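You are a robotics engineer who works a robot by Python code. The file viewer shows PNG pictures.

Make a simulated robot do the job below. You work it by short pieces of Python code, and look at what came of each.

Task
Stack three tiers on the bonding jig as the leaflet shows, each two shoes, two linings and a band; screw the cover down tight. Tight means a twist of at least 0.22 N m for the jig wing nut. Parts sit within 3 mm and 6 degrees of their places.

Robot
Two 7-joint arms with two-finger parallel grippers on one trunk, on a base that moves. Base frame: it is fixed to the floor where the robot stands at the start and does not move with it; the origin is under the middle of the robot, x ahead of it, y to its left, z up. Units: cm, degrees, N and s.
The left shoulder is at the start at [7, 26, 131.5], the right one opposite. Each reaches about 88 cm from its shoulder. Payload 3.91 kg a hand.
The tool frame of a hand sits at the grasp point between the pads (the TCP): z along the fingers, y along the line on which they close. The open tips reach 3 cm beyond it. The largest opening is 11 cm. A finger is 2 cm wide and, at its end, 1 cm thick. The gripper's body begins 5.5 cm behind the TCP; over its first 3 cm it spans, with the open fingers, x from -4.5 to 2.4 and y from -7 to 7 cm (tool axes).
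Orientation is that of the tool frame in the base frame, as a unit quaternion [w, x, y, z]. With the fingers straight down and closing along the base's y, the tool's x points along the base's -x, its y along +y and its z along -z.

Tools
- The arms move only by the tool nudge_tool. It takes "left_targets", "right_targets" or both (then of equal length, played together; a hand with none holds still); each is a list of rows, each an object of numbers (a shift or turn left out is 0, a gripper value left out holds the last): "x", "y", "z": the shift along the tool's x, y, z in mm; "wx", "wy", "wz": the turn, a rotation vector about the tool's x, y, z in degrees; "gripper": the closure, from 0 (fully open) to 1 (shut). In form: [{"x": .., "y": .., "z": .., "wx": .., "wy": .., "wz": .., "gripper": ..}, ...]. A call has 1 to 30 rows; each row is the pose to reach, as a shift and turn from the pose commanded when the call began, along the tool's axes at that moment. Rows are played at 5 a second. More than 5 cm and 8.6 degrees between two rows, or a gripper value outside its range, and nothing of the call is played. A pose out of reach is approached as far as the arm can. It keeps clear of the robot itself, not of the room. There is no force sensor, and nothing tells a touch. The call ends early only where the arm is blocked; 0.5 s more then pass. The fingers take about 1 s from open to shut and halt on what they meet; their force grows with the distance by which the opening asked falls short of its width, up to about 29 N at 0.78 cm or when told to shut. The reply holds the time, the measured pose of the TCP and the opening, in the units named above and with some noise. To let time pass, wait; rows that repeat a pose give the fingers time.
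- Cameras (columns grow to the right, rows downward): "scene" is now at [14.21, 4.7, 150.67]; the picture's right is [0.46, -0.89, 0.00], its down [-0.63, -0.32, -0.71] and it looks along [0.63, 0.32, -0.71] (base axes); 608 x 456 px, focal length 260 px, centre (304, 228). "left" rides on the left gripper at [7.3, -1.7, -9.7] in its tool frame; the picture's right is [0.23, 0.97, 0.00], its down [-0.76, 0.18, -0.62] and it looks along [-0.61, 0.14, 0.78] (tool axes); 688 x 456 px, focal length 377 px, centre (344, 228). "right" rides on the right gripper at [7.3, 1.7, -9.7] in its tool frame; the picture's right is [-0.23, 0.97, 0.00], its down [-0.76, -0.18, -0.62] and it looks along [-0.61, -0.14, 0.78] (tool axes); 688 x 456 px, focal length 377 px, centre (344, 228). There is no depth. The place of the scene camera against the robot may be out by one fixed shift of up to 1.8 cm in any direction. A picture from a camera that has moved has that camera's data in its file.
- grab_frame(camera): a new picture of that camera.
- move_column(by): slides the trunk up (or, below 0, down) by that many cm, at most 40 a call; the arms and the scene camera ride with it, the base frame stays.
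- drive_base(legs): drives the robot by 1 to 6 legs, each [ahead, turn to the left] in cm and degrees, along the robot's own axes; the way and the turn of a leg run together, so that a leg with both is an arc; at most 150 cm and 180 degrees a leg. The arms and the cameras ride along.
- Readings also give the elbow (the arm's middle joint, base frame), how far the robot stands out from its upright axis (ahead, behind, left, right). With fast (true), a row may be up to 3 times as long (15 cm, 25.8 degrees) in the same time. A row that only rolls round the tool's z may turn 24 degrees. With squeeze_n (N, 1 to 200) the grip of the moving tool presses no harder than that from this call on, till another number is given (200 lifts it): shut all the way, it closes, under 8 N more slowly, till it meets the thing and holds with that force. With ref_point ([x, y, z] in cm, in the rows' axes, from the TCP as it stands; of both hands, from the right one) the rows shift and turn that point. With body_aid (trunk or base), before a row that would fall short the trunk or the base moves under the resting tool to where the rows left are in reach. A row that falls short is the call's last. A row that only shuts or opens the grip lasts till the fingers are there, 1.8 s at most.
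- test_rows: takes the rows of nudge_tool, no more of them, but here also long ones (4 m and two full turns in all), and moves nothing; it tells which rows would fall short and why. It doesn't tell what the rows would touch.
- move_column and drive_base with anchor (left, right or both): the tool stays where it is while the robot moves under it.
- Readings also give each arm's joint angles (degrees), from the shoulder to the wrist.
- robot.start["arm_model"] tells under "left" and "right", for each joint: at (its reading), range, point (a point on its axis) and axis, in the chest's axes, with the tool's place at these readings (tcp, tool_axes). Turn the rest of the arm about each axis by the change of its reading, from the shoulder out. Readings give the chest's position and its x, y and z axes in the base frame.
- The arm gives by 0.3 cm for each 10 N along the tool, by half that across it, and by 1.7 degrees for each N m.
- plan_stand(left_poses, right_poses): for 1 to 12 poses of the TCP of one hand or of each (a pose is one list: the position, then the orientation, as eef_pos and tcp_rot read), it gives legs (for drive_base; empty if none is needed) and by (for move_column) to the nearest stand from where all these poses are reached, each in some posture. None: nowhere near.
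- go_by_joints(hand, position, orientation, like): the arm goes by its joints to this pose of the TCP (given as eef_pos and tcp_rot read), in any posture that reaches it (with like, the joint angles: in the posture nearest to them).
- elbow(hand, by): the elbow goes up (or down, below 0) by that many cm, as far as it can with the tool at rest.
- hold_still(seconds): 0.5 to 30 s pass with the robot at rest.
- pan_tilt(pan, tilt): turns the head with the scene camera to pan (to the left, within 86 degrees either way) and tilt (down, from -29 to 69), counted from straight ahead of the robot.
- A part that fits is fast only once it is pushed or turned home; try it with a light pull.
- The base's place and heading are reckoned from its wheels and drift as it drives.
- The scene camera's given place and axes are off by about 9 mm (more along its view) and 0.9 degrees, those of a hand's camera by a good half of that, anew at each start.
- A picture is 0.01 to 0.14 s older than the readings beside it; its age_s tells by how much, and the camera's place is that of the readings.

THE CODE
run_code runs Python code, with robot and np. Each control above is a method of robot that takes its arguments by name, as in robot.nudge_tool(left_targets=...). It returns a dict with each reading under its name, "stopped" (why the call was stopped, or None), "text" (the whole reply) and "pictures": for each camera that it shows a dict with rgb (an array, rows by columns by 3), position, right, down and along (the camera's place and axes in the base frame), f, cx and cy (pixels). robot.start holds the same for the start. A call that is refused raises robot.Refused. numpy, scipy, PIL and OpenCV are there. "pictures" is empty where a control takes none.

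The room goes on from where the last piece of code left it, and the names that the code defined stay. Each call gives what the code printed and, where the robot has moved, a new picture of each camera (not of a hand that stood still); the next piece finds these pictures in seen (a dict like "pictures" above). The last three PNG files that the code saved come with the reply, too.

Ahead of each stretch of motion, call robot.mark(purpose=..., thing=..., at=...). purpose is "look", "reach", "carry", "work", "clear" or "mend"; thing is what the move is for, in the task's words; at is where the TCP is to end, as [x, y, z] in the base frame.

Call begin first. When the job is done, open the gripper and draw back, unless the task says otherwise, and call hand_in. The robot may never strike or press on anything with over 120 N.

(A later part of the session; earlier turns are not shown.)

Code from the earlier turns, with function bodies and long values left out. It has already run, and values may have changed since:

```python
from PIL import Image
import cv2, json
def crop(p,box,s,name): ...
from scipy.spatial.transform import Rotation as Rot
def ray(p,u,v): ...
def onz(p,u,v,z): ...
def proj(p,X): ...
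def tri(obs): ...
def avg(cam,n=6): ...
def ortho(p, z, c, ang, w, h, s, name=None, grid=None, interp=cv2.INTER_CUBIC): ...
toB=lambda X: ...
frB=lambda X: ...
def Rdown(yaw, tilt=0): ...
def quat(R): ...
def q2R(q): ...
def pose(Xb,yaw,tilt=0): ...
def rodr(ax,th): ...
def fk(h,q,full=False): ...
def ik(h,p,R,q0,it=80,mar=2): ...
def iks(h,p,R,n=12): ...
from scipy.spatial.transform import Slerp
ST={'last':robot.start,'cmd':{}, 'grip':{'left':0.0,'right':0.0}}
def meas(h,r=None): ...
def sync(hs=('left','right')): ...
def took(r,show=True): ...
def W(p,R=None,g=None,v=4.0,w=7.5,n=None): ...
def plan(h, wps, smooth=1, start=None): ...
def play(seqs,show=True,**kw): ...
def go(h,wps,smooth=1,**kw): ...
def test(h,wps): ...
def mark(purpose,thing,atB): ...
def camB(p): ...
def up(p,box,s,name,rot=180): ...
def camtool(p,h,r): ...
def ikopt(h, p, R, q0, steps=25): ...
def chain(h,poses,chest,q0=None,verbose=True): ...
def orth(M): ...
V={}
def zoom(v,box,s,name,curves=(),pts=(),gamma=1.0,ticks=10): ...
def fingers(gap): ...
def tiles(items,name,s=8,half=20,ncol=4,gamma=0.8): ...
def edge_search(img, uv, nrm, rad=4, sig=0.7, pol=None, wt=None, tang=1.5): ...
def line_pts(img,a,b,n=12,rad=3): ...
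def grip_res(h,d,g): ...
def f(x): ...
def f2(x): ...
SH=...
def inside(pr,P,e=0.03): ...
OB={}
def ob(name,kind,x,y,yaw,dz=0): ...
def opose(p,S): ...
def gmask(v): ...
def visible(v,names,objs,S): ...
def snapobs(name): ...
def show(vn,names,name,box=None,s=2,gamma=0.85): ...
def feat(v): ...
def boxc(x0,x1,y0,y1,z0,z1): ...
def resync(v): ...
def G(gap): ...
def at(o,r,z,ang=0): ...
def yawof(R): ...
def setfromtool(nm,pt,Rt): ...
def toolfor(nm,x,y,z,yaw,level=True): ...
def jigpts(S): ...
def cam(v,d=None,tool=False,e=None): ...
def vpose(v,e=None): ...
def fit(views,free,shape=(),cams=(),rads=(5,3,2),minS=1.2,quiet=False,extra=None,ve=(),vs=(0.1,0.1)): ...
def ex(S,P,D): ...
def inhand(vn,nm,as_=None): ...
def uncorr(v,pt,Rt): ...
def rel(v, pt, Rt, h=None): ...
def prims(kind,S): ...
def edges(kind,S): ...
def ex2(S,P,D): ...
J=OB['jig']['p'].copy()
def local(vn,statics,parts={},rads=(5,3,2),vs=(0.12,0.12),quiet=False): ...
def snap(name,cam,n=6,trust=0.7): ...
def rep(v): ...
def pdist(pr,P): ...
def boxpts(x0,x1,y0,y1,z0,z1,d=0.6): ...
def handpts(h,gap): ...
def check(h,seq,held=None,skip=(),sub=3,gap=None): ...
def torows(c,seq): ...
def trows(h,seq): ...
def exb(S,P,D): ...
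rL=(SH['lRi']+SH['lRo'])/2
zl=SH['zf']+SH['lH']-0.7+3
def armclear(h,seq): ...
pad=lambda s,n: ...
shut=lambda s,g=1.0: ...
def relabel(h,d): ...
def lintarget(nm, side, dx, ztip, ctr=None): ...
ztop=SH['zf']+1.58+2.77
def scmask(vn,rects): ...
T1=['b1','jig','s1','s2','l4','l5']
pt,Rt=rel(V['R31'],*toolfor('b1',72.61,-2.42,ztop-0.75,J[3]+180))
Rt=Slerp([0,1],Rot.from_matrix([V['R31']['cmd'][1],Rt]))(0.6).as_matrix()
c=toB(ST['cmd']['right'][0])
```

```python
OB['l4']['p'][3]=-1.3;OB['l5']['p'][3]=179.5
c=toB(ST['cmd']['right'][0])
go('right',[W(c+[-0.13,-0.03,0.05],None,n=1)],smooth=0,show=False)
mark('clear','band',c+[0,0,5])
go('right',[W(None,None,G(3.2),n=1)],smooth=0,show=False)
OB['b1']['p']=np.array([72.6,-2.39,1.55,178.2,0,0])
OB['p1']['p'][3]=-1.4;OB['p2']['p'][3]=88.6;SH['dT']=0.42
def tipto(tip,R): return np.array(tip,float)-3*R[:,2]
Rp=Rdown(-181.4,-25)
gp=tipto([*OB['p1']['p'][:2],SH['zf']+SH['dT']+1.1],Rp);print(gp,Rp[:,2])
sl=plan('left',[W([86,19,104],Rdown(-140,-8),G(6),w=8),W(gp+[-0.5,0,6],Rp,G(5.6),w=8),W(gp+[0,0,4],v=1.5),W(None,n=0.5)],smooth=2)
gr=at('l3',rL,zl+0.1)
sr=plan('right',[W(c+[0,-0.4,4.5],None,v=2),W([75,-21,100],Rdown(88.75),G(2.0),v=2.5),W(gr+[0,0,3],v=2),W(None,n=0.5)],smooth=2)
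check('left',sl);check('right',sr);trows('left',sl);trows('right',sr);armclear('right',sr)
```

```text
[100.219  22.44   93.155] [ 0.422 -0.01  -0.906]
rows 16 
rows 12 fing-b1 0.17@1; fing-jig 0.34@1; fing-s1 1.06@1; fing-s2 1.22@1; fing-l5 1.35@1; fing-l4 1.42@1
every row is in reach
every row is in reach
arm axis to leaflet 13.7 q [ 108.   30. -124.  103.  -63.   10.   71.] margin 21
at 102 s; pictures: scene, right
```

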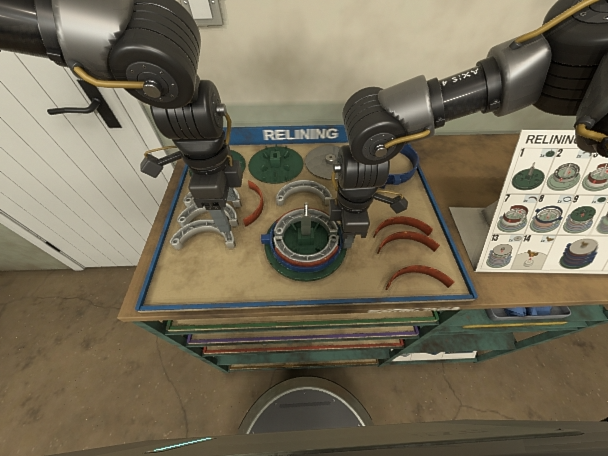

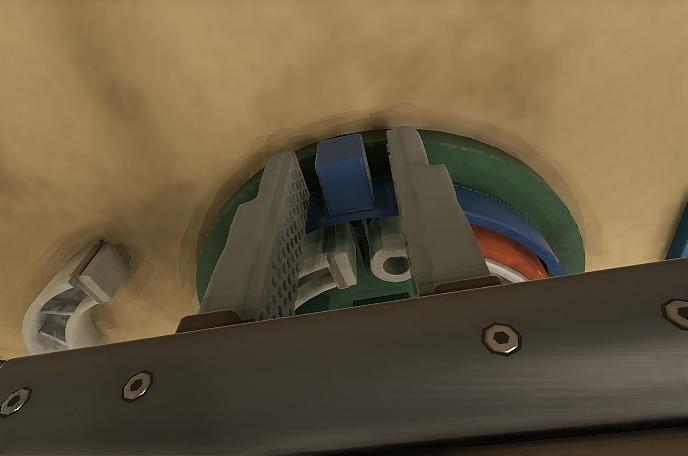

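```python
gp=tipto([OB['p1']['p'][0]+0.4,OB['p1']['p'][1],SH['zf']+SH['dT']+1.1],Rp)
sl=plan('left',[W([86,19,104],Rdown(-140,-8),G(6),w=8),W(gp+[-0.5,0,6],Rp,G(5.6),w=8),W(gp+[0,0,4],v=1.5),W(None,n=0.5)],smooth=2)
mark('reach','spacer plate',gp)
play({'left':sl,'right':sr})
rep(snap('L34','left'));rep(snap('R34','right'));snap('S34','scene')
local('L34',['p1','p2','s5'])
local('R34',['l3','l2','b2','b3'])
show('L34',['p1','p2','s5'],'a.png',gamma=0.6);show('S34',T1,'c.png',(250,185,360,290),10);
```

```text
t 105.3 stopped None
  left B [100.599  22.476  97.33 ] gap 5.69 err [-0.02   0.036  0.175] [ 0.427 -0.078 -0.046] q [98.8, 14.2, -125.3, 56.4, -48.3, 6.4, -41.4]
  right B [ 77.375 -25.802  97.06 ] gap 2.04 err [0.057 0.098 0.077] [ 0.     0.    -0.003] q [108.0, 29.7, -123.3, 102.0, -63.3, 10.3, 71.1]
  chest [ 24.572  -0.3   124.41 ]
L34 raw-cmd [-0.105  0.034  0.028] [ 0.27  -0.045 -0.026] meas-cmd [-0.02   0.036  0.175] gap 5.69
R34 raw-cmd [0.175 0.167 0.364] [-0.022  0.009 -0.018] meas-cmd [0.057 0.098 0.077] gap 2.04
L34/p1 n49 0.10  L34/p2 n36 0.27
  L34 [-0.186 -0.14   0.078 -0.074  0.013 -0.01 ]
  true tool [100.414  22.311  97.263] yaw 178.56 true-cmd [-0.205 -0.129  0.108] [ 0.196 -0.032 -0.036]
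R34/l3 n38 0.14  R34/l2 n69 0.16  R34/b2 n56 0.23  R34/b3 n39 0.68
  R34 [ 0.054 -0.014  0.021  0.042 -0.053  0.032]
  true tool [ 77.407 -25.875  97.07 ] yaw 88.76 true-cmd [0.089 0.025 0.087] [ 0.02  -0.044  0.014]
at 105 s; pictures: scene, right, left, a.png, c.png
```

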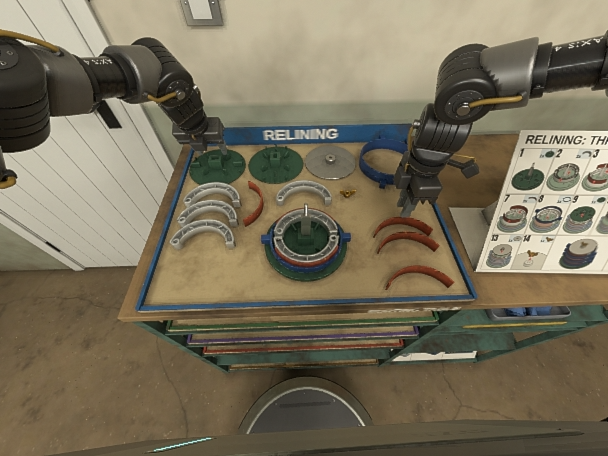

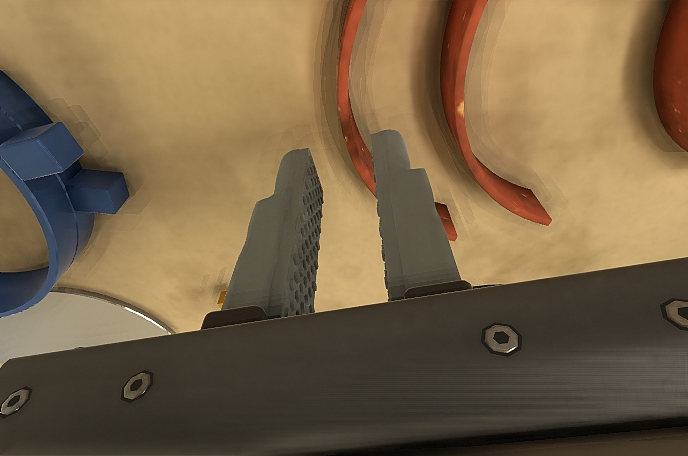

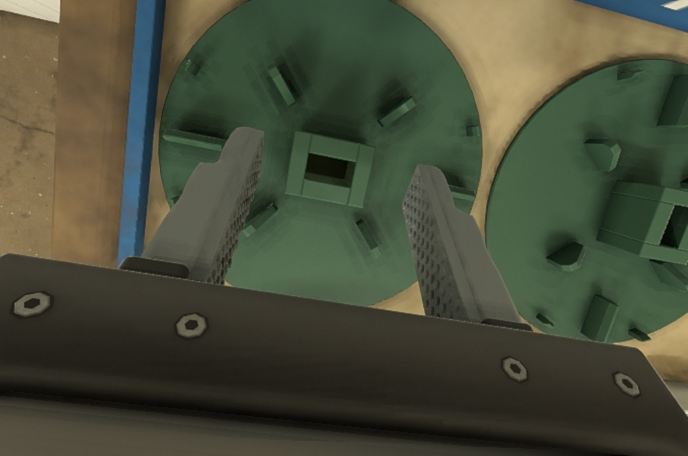

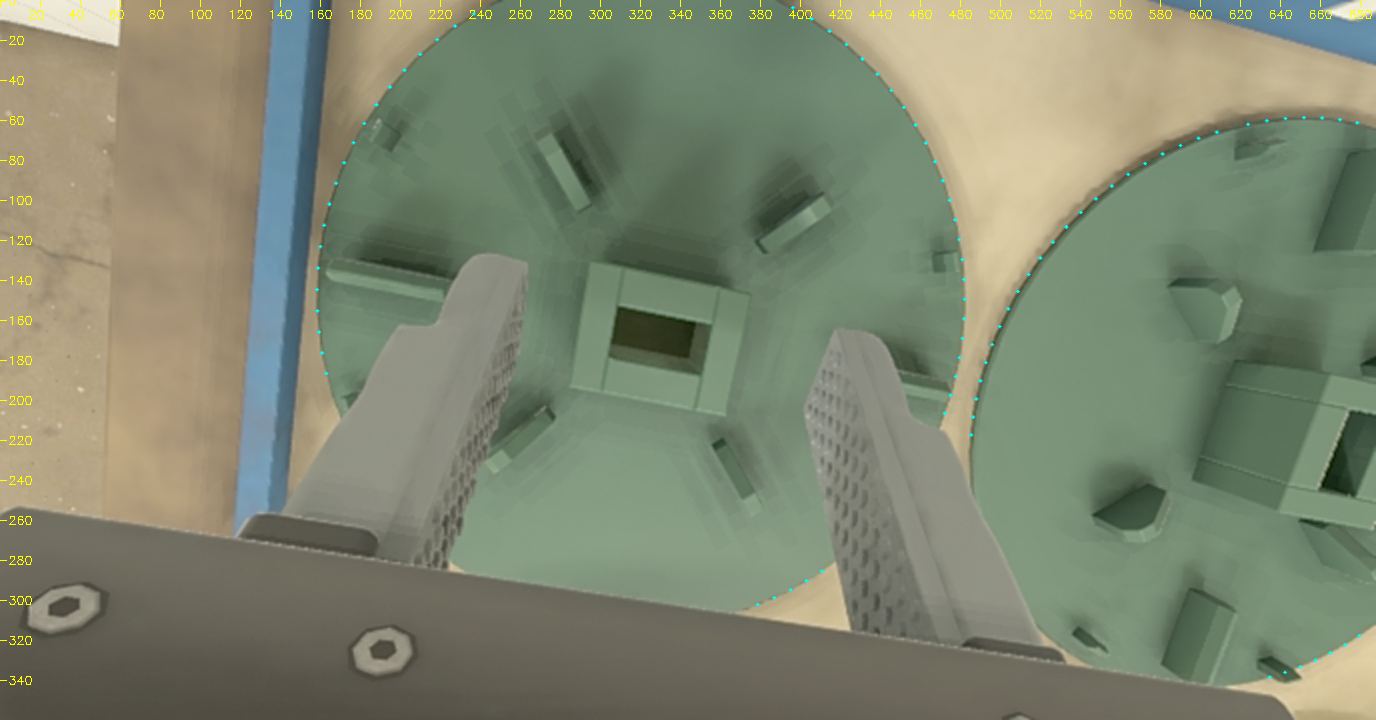

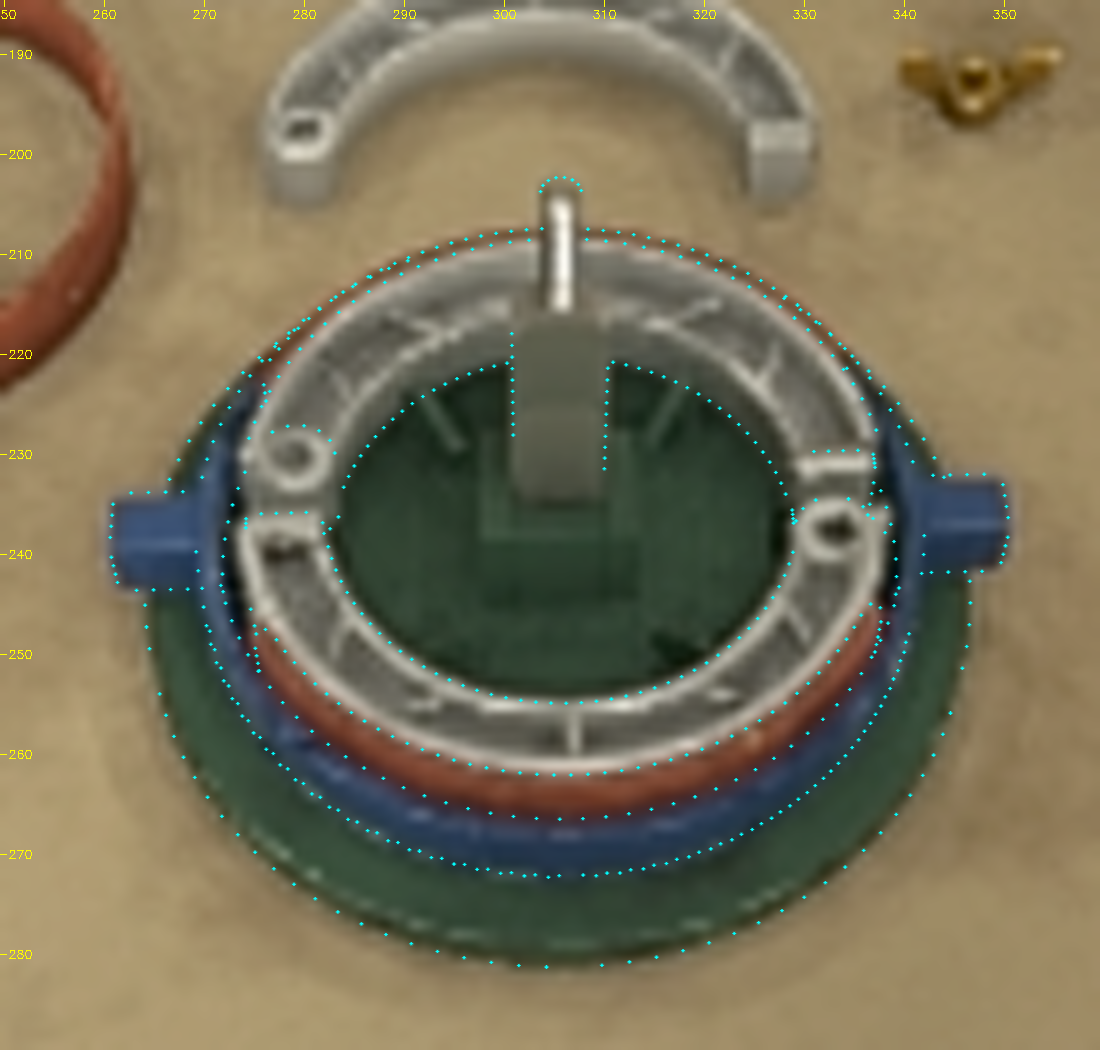

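```python
ortho(cam(V['L34']),SH['zf']+SH['dT']+SH['hH'],OB['p1']['p'][:2],-1.4,6,6,160,'a.png',grid=0.5)
im=np.array(Image.open('a.png'));Image.fromarray((255*(im/255)**0.55).astype(np.uint8)).save('a.png')
im=ortho(cam(V['L34']),SH['zf']+SH['dT']+0.7,OB['p1']['p'][:2],-1.4,19,19,60,None,grid=1);Image.fromarray((255*(im/255)**0.55).astype(np.uint8)).save('b.png')
```

```text
at 105 s; pictures: a.png, b.png
```

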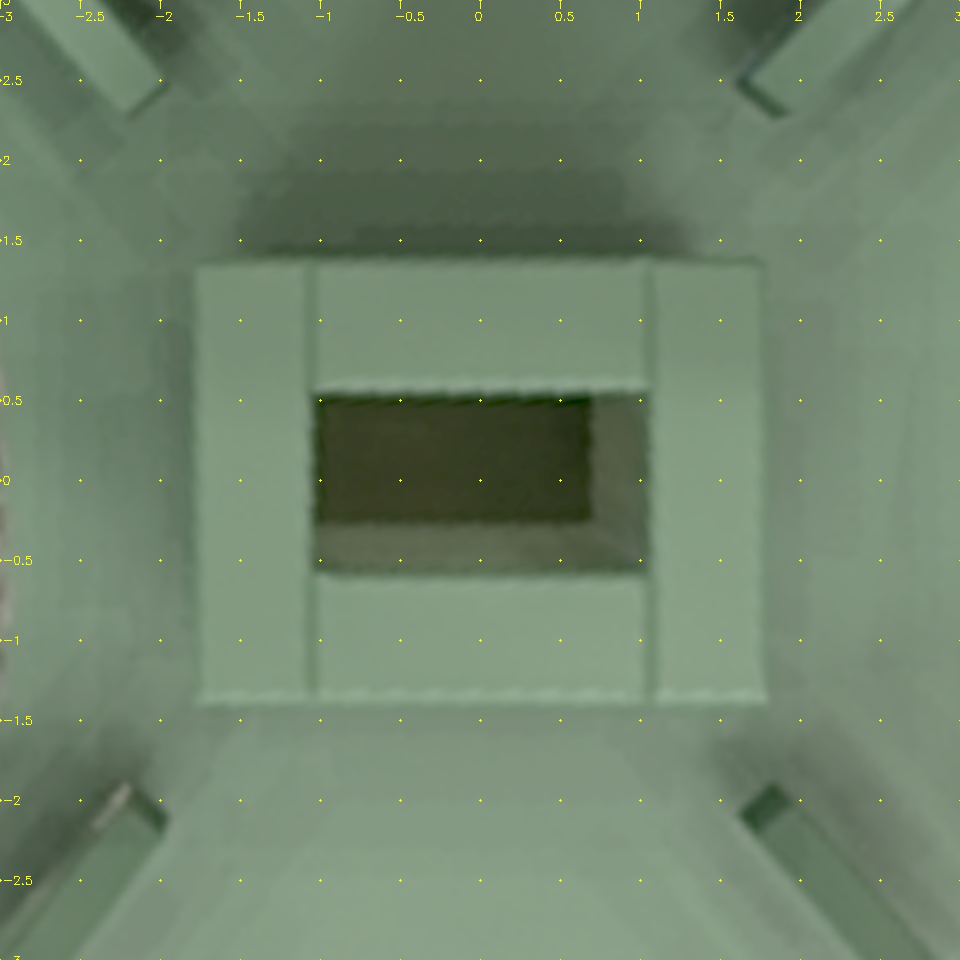

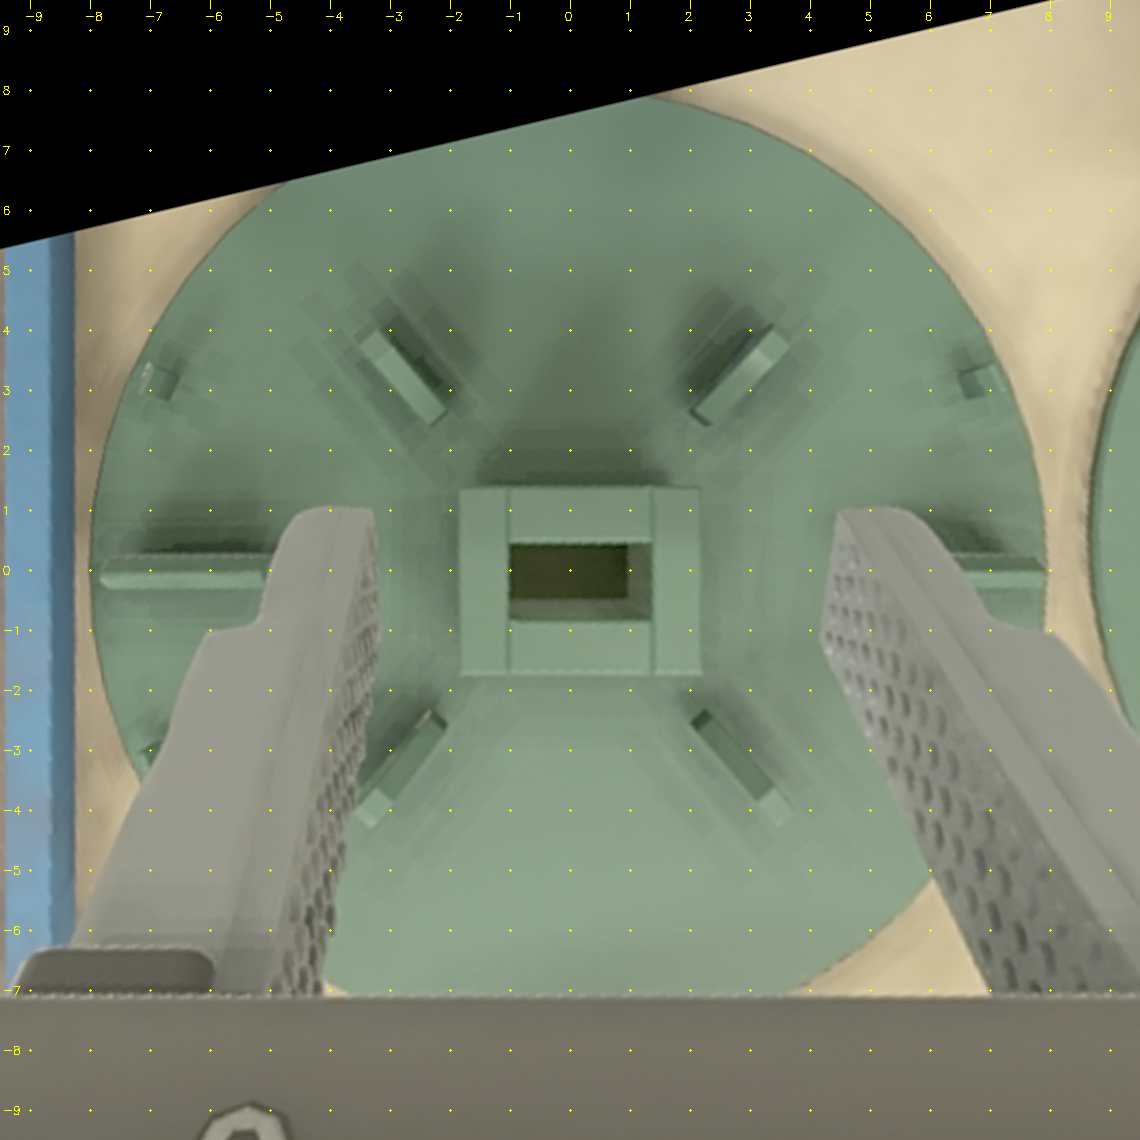

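```python
pt,Rt=rel(V['L34'],gp,Rp);Rt=V['L34']['cmd'][1]
sq=plan('left',[W(pt,Rt,v=1.2),W(None,n=0.5)],smooth=1);check('left',sq)
play({'left':shut(sq)})
rep(snap('L35','left'))
local('L35',['p2'],{'p1':[0,1]});inhand('L35','p1')
def plan_view(vn,z,c,name,w=6,s=150,g=0.55,yaw=-1.4,grid=0.5):
    im=ortho(cam(V[vn]),z,c,yaw,w,w,s,None,grid=grid);im=(255*(im/255)**g).astype(np.uint8)
    if name: Image.fromarray(im).save(name)
    return im
plan_view('L35',SH['zf']+SH['dT']+SH['hH'],OB['p1']['p'][:2],'a.png');
```

```text
rows 5 fing-p1 0.57@5; fing-floor 0.98@5
t 107.5 stopped None
  left B [100.813  22.588  93.14 ] gap 3.57 err [-0.01   0.019  0.094] [ 0.403 -0.072  0.064] q [94.2, 13.2, -125.9, 52.7, -45.2, 5.6, -42.7]
  right B [ 77.367 -25.82   97.06 ] gap 2.04 err [0.049 0.08  0.077] [ 0.     0.    -0.003] q [108.0, 29.7, -123.3, 102.0, -63.3, 10.3, 71.1]
  chest [ 24.551  -0.324 124.41 ]
L35 raw-cmd [ 0.036  0.077 -0.007] [ 0.252 -0.126  0.171] meas-cmd [-0.01   0.019  0.094] gap 3.57
L35/p2 n31 0.22  L35/p1 n46 0.15
  p1 [101.508  22.446   0.     -1.4     0.      0.   ] sd [0.044 0.014]
  L35 [-0.184 -0.122  0.117 -0.021  0.001 -0.059]
  true tool [100.643  22.462  93.176] yaw 178.71 true-cmd [-0.181 -0.107  0.13 ] [ 0.231 -0.125  0.113]
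in hand p1 [-1.026  0.013  4.225]
at 108 s; pictures: scene, left, a.png
```

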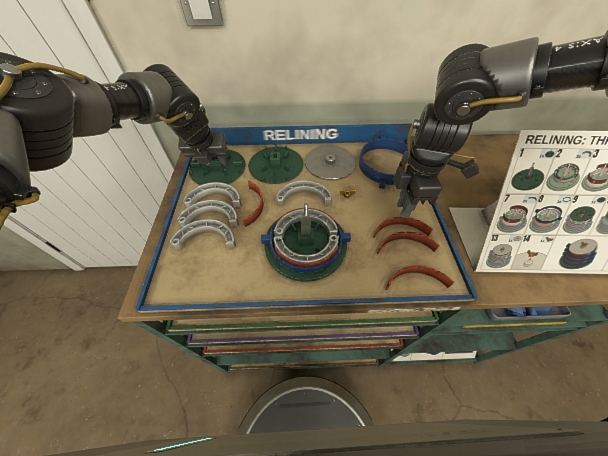

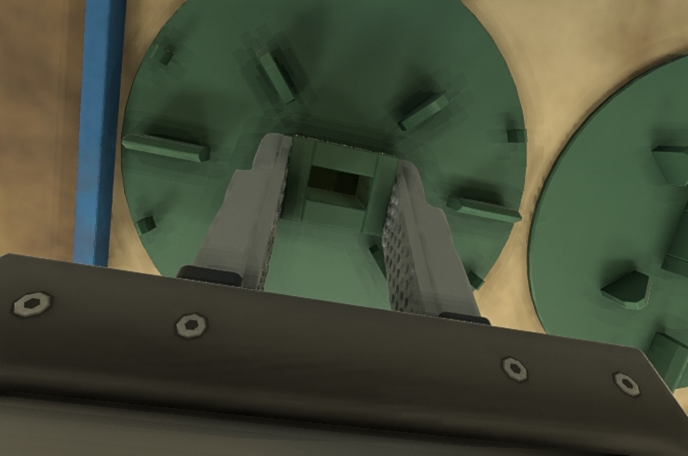

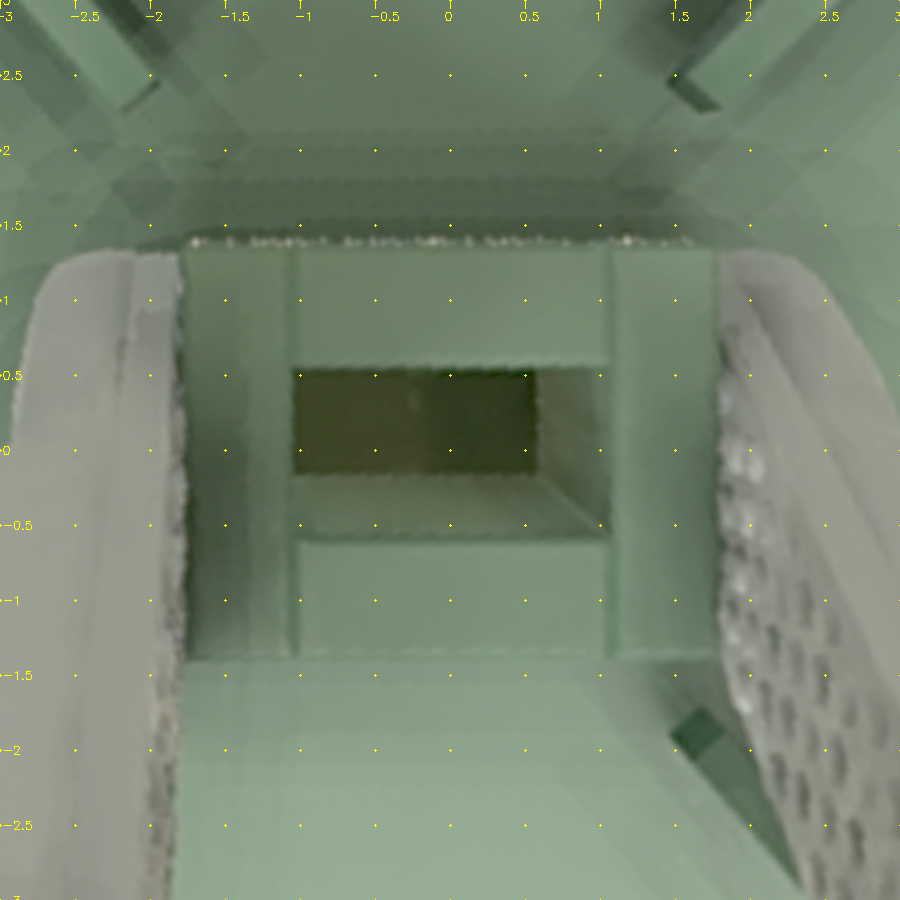

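```python
zt=SH['zf']+SH['tH']
pt,Rt=toolfor('p1',J[0]+0.03,J[1]-0.03,zt+0.8,J[3]);print(pt,yawof(Rt))
c=toB(ST['cmd']['left'][0])
sq=plan('left',[W(c+[-0.3,0,3],None,v=1.5),W([92,17,107],Rt,v=3.5),W([80,6,109.6],v=4),W(pt+[0.3,0.3,0.8],v=3),W(pt,v=0.8),W(None,n=1)],smooth=2)
check('left',sq,'p1');assert trows('left',sq)
mark('carry','spacer plate',pt-[0,0,10.7])
play({'left':sq})
rep(snap('L36','left'));snap('S36','scene');setfromtool('p1',*vpose(V['L36']));print(OB['p1']['p'])
show('L36',['p1','s6','l6','b1'],'a.png',gamma=0.6);zoom(V['L36'],(285,135,395,235),9,'b.png',gamma=0.55);
```

```text
[ 71.725  -2.362 108.376] 178.7533444766449
rows 19 held-floor -0.04@1; held-s5 0.58@3; held-back 0.66@1; held-p2 1.07@1; fing-floor 1.12@1
every row is in reach
t 111.6 stopped None
  left B [ 71.736  -2.351 108.26 ] gap 3.57 err [ 0.011  0.012 -0.116] [ 0.202  0.186 -0.106] q [120.7, -6.0, -107.6, 112.5, -70.9, -1.7, 26.2]
  right B [ 77.398 -25.823  97.04 ] gap 2.04 err [0.081 0.077 0.057] [0.    0.    0.092] q [108.0, 29.7, -123.3, 102.0, -63.3, 10.3, 71.1]
  chest [ 24.601  -0.335 124.4  ]
L36 raw-cmd [ 0.014  0.207 -0.12 ] [ 0.209  0.27  -0.156] meas-cmd [ 0.011  0.012 -0.116] gap 3.57
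[72.573 -2.331 15.16  -1.515  0.21   0.269]
at 112 s; pictures: scene, left, a.png, b.png
```

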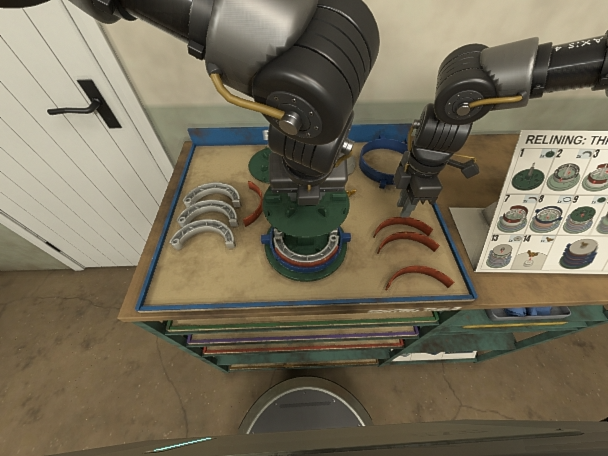

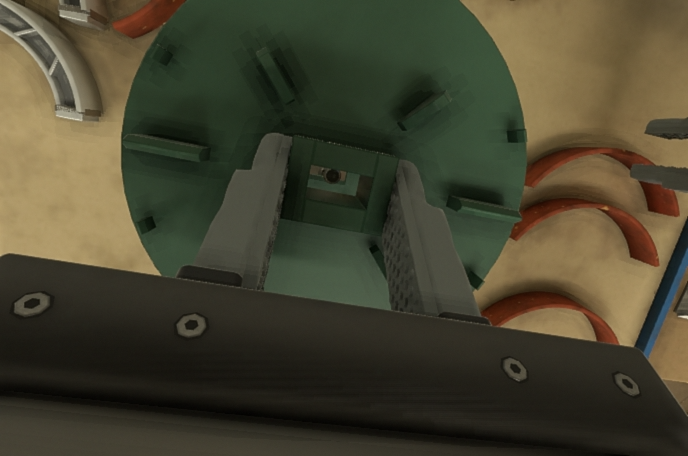

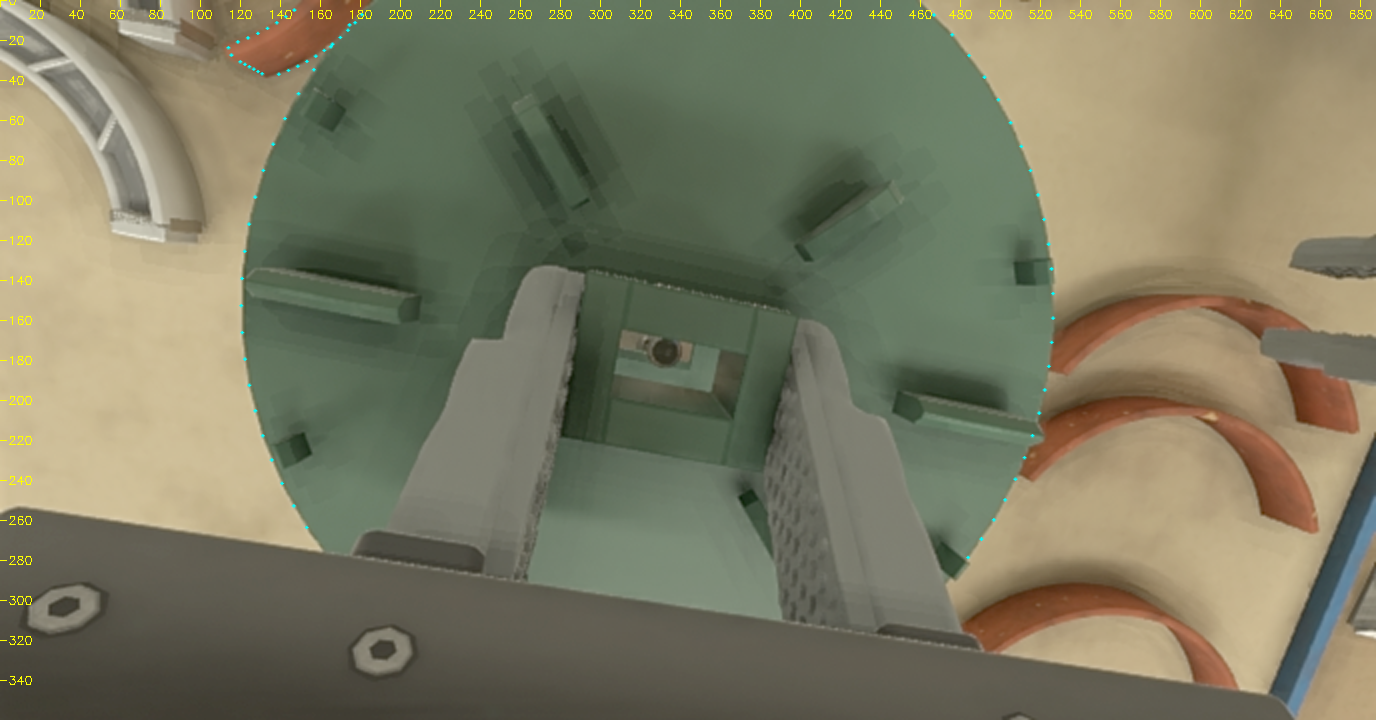

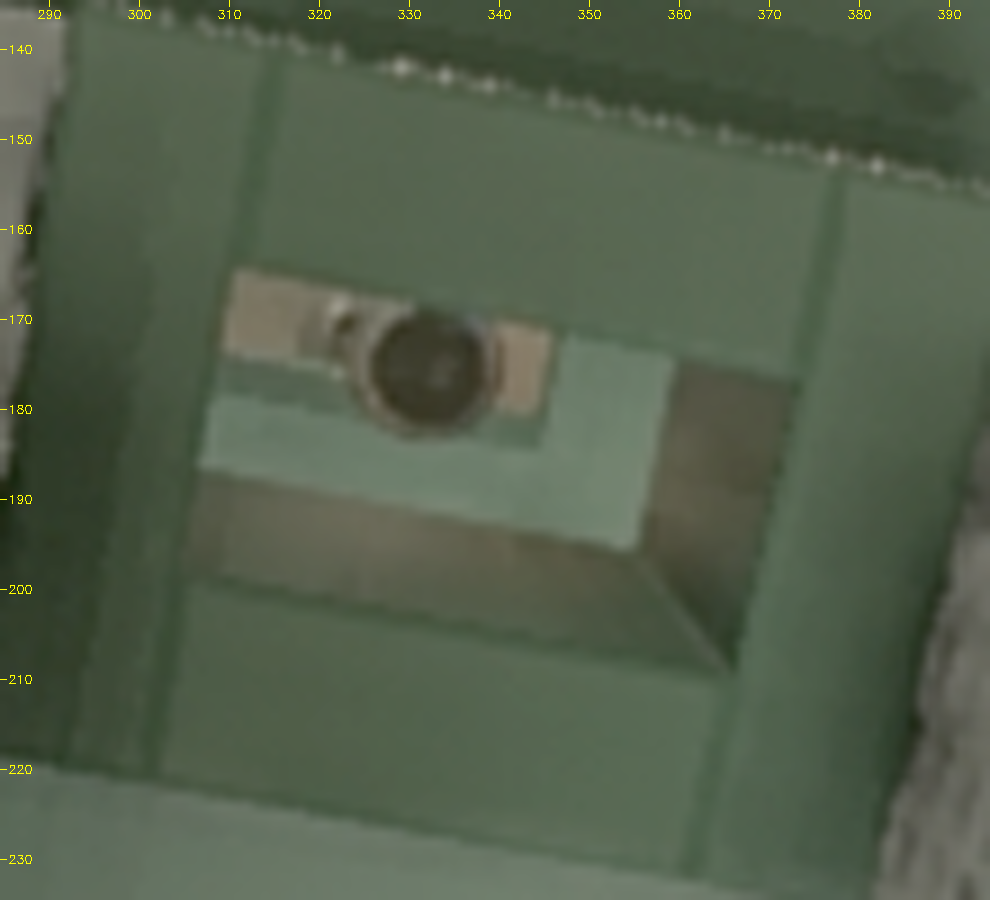

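```python
local('L36',['l1','l2','l3','l6','s3']);setfromtool('p1',*vpose(V['L36']));print(OB['p1']['p'])
def inpart(vn,nm,u,v,z):
    c=cam(V[vn]);t,R=opose(OB[nm]['p'],SH);o=R.T@(c['position']-t);d=R.T@ray(c,u,v);return o+d*(z-o[2])/d[2]
dz=zt-(SH['zf']+OB['p1']['p'][2]);print('tip',inpart('L36','p1',332,175.6,dz),'slot bottom corner',inpart('L36','p1',355.3,195.5,0),'slot top corner',inpart('L36','p1',366,210,3.36),'post corner',inpart('L36','p1',344.5,184.2,dz-14.4+10.6))
print('tip world',onz(cam(V['L36']),332,175.6,zt))
```

```text
L36/l1 n65 0.19  L36/l2 n93 0.12  L36/l3 n89 0.14  L36/l6 n26 0.22  L36/s3 n52 0.25
  L36 [ 0.067 -0.    -0.065 -0.147  0.006  0.016]
  true tool [ 71.796  -2.33  108.276] yaw 178.61 true-cmd [ 0.071  0.032 -0.1  ] [ 0.062  0.276 -0.14 ]
[72.64  -2.342 15.096 -1.5    0.062  0.276]
tip [-0.016 -0.028 -0.696] slot bottom corner [-0.594 -1.122  0.   ] slot top corner [-0.586 -1.075  3.36 ] post corner [-0.672 -1.099 -4.496]
tip world [ 72.619  -2.369 103.316]
at 112 s; pictures: none, as the robot has not moved
```

```python
v=V['L36'];pt,Rt=rel(v,*toolfor('p1',72.6,-2.37,98.6,J[3]));Rt=Slerp([0,1],Rot.from_matrix([v['cmd'][1],Rt]))(0.6).as_matrix();print(pt-v['cmd'][0])
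mark('work','spacer plate',pt-[0,0,5.2])
go('left',[W(pt+[0,0,3.8],Rt,v=0.6),W(pt,v=0.7),W(None,n=0.5)],smooth=1)
rep(snap('L37','left',4,trust=0.4));setfromtool('p1',*vpose(V['L37']))
local('L37',['l1','l2','l3','l6','s3']);setfromtool('p1',*vpose(V['L37']));print(OB['p1']['p'])
plan_view('L37',SH['zf']+OB['p1']['p'][2]+3.36,OB['p1']['p'][:2],'a.png');
```

```text
[-0.06  -0.025 -5.416]
t 113.9 stopped None
  left B [ 71.627  -2.423 103.09 ] gap 3.57 err [-0.037 -0.035  0.129] [ 0.245 -0.133 -0.164] q [114.6, -8.4, -111.8, 112.2, -70.1, -9.0, 28.1]
  right B [ 77.407 -25.827  97.03 ] gap 2.04 err [0.09  0.073 0.047] [ 0.     0.    -0.003] q [108.0, 29.7, -123.3, 102.0, -63.3, 10.3, 71.1]
  chest [ 24.614  -0.33  124.4  ]
L37 raw-cmd [-0.093 -0.01  -0.121] [ 0.254 -0.164 -0.191] meas-cmd [-0.037 -0.035  0.129] gap 3.57
L37/l1 n19 0.24  L37/l2 n74 0.09  L37/l3 n57 0.10  L37/l6 n11 0.22  L37/s3 n24 0.42
  L37 [ 0.047 -0.    -0.013 -0.077  0.057  0.001]
  true tool [ 71.672  -2.402 102.95 ] yaw 178.65 true-cmd [ 0.007 -0.014 -0.011] [ 0.177 -0.107 -0.19 ]
[72.557 -2.407  9.778 -1.466  0.139 -0.273]
at 114 s; pictures: scene, left, a.png
```

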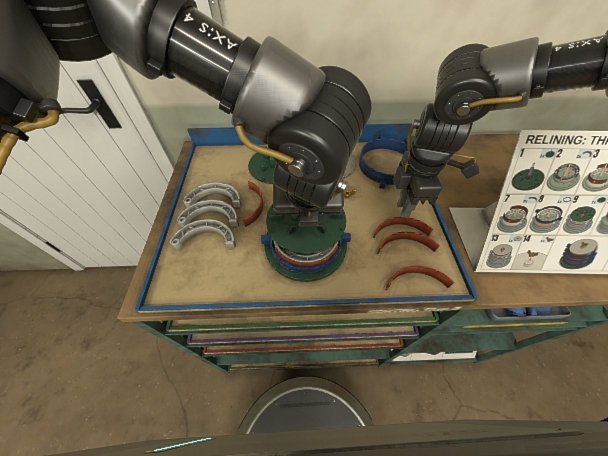

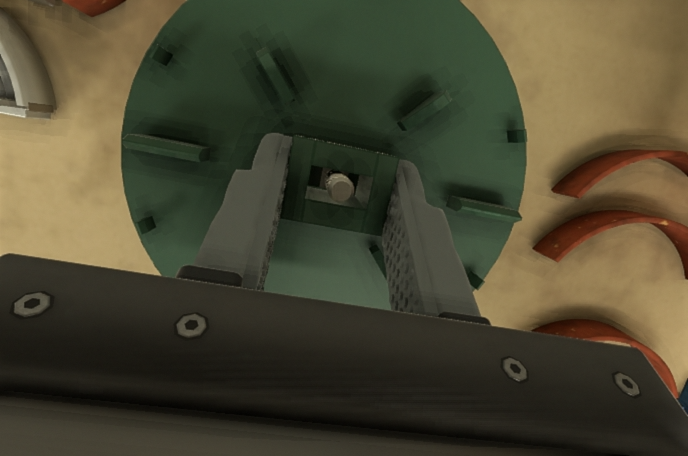

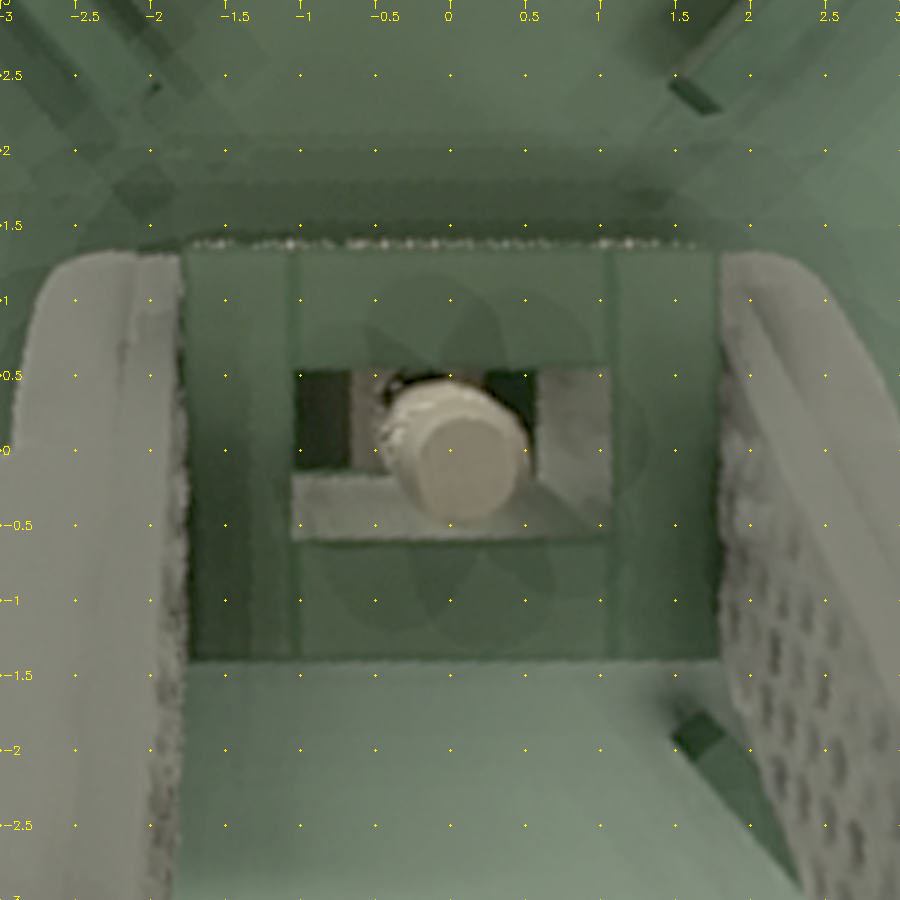

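```python
c=toB(ST['cmd']['left'][0])
go('left',[W(c+[0.02,0.01,-4.6],None,v=1.0),W(c+[0.02,0.01,-5.5],v=0.45),W(None,n=1)],smooth=1)
rep(snap('L38','left',4,trust=0.0));snap('S38','scene',4);setfromtool('p1',*vpose(V['L38']))
local('L38',['l1','l2','l3','l6','s3','b1']);setfromtool('p1',*vpose(V['L38']));print(OB['p1']['p'])
scmask('S38',[(268,150,345,236)])
show('S38',['p1']+T1,'c.png',(250,185,360,290),10);
```

```text
t 115.8 stopped None
  left B [71.629 -2.271 97.73 ] gap 3.57 err [-0.055  0.107  0.269] [ 0.191 -0.376 -0.152] q [108.9, -10.4, -116.7, 110.3, -67.9, -14.9, 28.2]
  right B [ 77.363 -25.829  97.06 ] gap 2.04 err [0.045 0.071 0.077] [ 0.     0.    -0.003] q [108.1, 29.7, -123.3, 102.1, -63.4, 10.4, 71.2]
  chest [ 24.518  -0.298 124.34 ]
L38 raw-cmd [-0.02   0.168  0.206] [ 0.125 -0.319 -0.221] meas-cmd [-0.055  0.107  0.269] gap 3.57
L38/l1 n3 0.14  L38/l2 n38 0.14  L38/l3 n28 0.06  L38/b1 n22 0.14
  L38 [ 0.02  -0.143  0.038 -0.106  0.022  0.016]
  true tool [71.667 -2.383 97.736] yaw 178.63 true-cmd [-0.017 -0.005  0.276] [ 0.019 -0.297 -0.205]
[72.566 -2.401  4.567 -1.481 -0.019 -0.462]
at 116 s; pictures: scene, left, c.png
```

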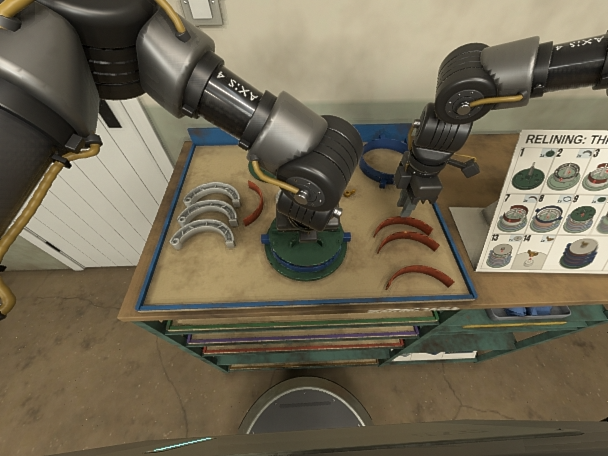

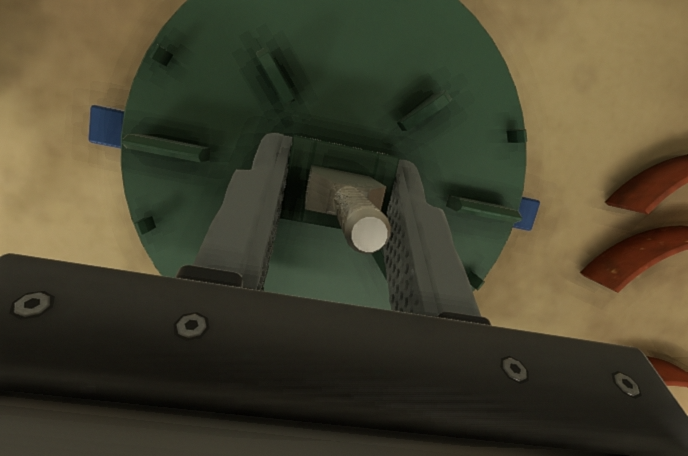

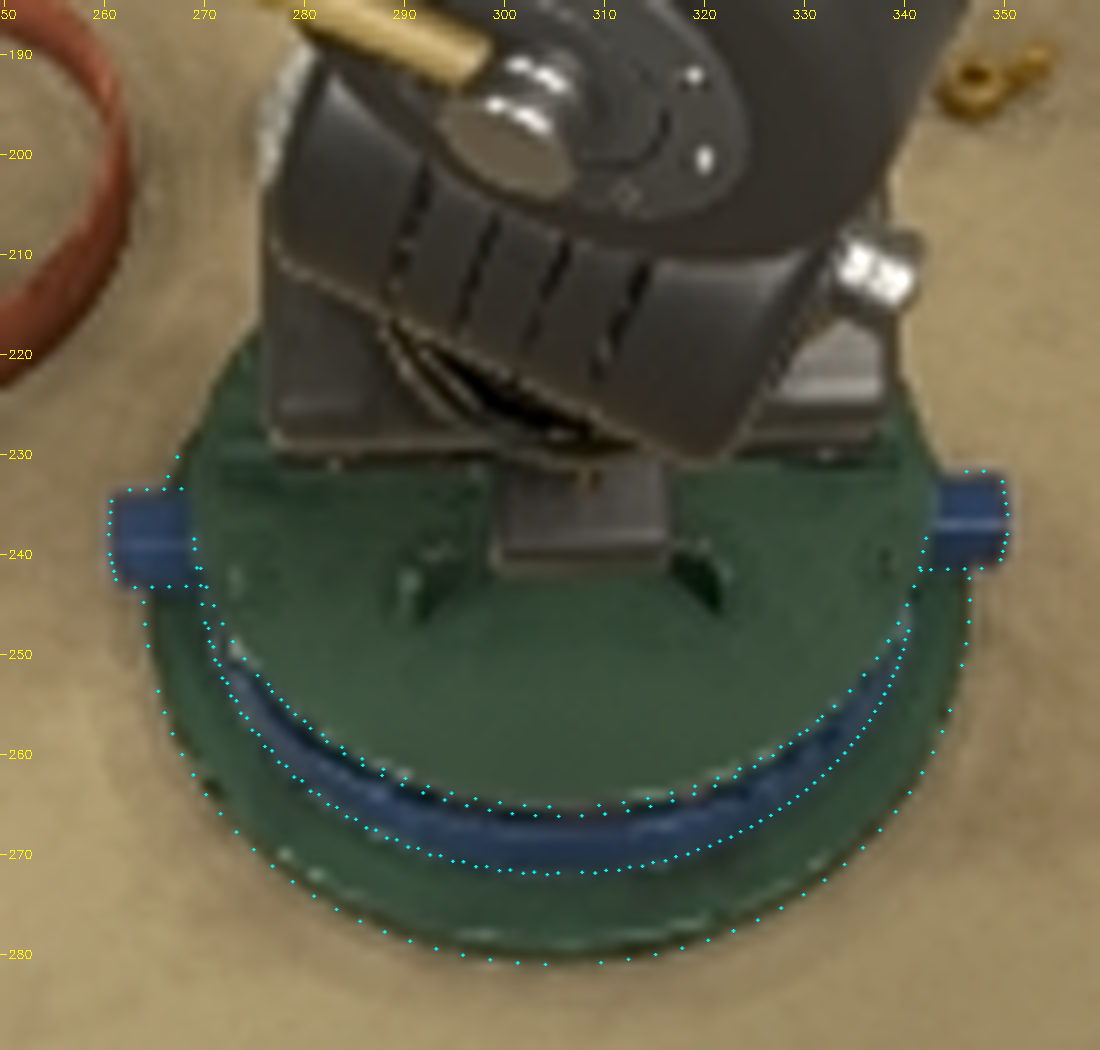

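```python
OB['p1']['p']=np.array([72.57,-2.39,4.55,-1.4,0,0])
c=toB(ST['cmd']['left'][0])
mark('clear','spacer plate',c+[-4,0,6])
go('left',[W(c+[0,0,0.2],None,G(5.6),n=1)],smooth=0,show=False)
rep(snap('L39','left',4));local('L39',['l2','l3','b1'],{'p1':[0,1,2]})
g=at('s3',6.22,SH['zf']+3.8)
sq=plan('left',[W(c+[-1.2,0,3],None,v=2),W(c+[-4,0.5,6.5],None,v=2.5),W([70,10,103],Rdown(-140,-10),G(4.4),w=8),W(g+[0,0,4.5],Rdown(-91.4),w=8),W(g,v=1.5),W(None,n=0.5)],smooth=2)
check('left',sq);trows('left',sq)
```

```text
L39 raw-cmd [-0.073  0.086  0.033] [ 0.046 -0.194 -0.188] meas-cmd [-0.094  0.07   0.039] gap 5.58
L39/l2 n38 0.09  L39/l3 n28 0.08  L39/b1 n22 0.13  L39/p1 n40 0.14
  p1 [72.556 -2.396  4.546 -1.4    0.     0.   ] sd [0.019 0.016 0.023]
  L39 [-0.102 -0.04   0.017 -0.058  0.016 -0.015]
  true tool [71.557 -2.394 97.688] yaw 178.64 true-cmd [-0.127 -0.016  0.028] [-0.012 -0.178 -0.203]
rows 21 fing-p1 0.79@1; fing-floor 0.80@21; body-jigpost 0.84@1; fing-s3 1.05@19; fing-jigpost 1.28@6
every row is in reach
at 117 s; pictures: scene, left
```

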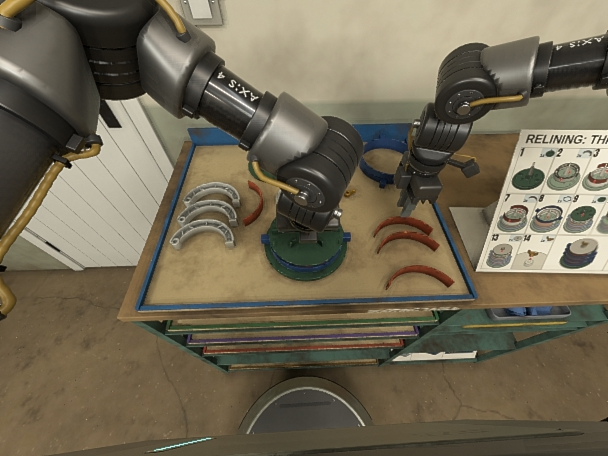

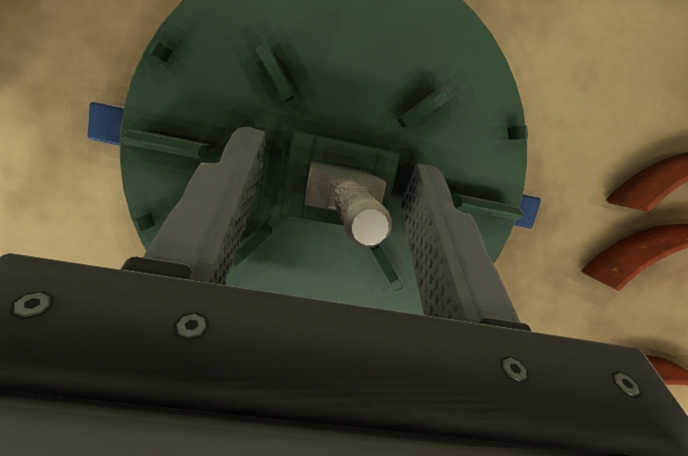

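```python
mark('reach','shoe',g)
play({'left':shut(sq)},show=False)
rep(snap('L40','left',4))
local('L40',['s4','s5'],{'s3':[0,1,3]});inhand('L40','s3')
C2=np.array([72.57,-2.4]);z2=SH['zf']+5.0
pt,Rt=toolfor('s3',C2[0]+0.15,C2[1],z2+1.8,J[3]);print(pt,yawof(Rt))
c=toB(ST['cmd']['left'][0])
sq=plan('left',[W(c+[0.1,0,3.5],None,v=2),W([80,16,101],Rt,v=3),W([81.3,8,101.5],v=3.5),W([81,0,101.2],v=3),W(pt,Rt,v=1.5),W(None,n=1)],smooth=2)
check('left',sq,'s3');assert trows('left',sq)
assert abs(ST['last']['left_finger_gap']-2.27)<0.1
mark('carry','shoe',pt-[0,0,1.8])
play({'left':sq},show=False)
rep(snap('L41','left',4));setfromtool('s3',*vpose(V['L41']))
local('L41',['jig','p1','s6','cov']);setfromtool('s3',*vpose(V['L41']));print(OB['s3']['p'])
show('L41',['s3','jig','p1','s6','cov'],'a.png');
```

```text
L40 raw-cmd [ 0.028  0.148 -0.002] [ 0.222 -0.075  0.019] meas-cmd [0.028 0.243 0.134] gap 2.22
L40/s4 n68 0.09  L40/s5 n63 0.20  L40/s3 n48 0.11
  s3 [72.09  21.619  0.    -1.424  0.     0.   ] sd [0.012 0.018 0.263]
  L40 [ 0.015 -0.007  0.087  0.026 -0.07   0.022]
  true tool [78.295 21.495 92.823] yaw -91.36 true-cmd [0.023 0.051 0.107] [ 0.248 -0.145  0.041]
in hand s3 [-0.04  -6.216  3.892]
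[78.925 -2.517 99.623] -91.29397123330378
rows 15 held-floor 0.04@1; fing-floor 0.97@1; held-s4 0.99@3; held-p1 1.28@11
every row is in reach
L41 raw-cmd [ 0.078  0.095 -0.147] [-0.123  0.077 -0.045] meas-cmd [0.033 0.136 0.017] gap 2.22
L41/jig n20 0.19  L41/p1 n28 0.11  L41/s6 n86 0.16  L41/cov n52 0.43
  L41 [-0.073  0.065  0.001 -0.01  -0.124  0.115]
  true tool [78.869 -2.417 99.605] yaw -91.22 true-cmd [-0.056  0.1   -0.018] [-0.133 -0.047  0.07 ]
[72.667 -2.317  6.777 -1.29  -0.133 -0.047]
at 125 s; pictures: scene, left, a.png
```

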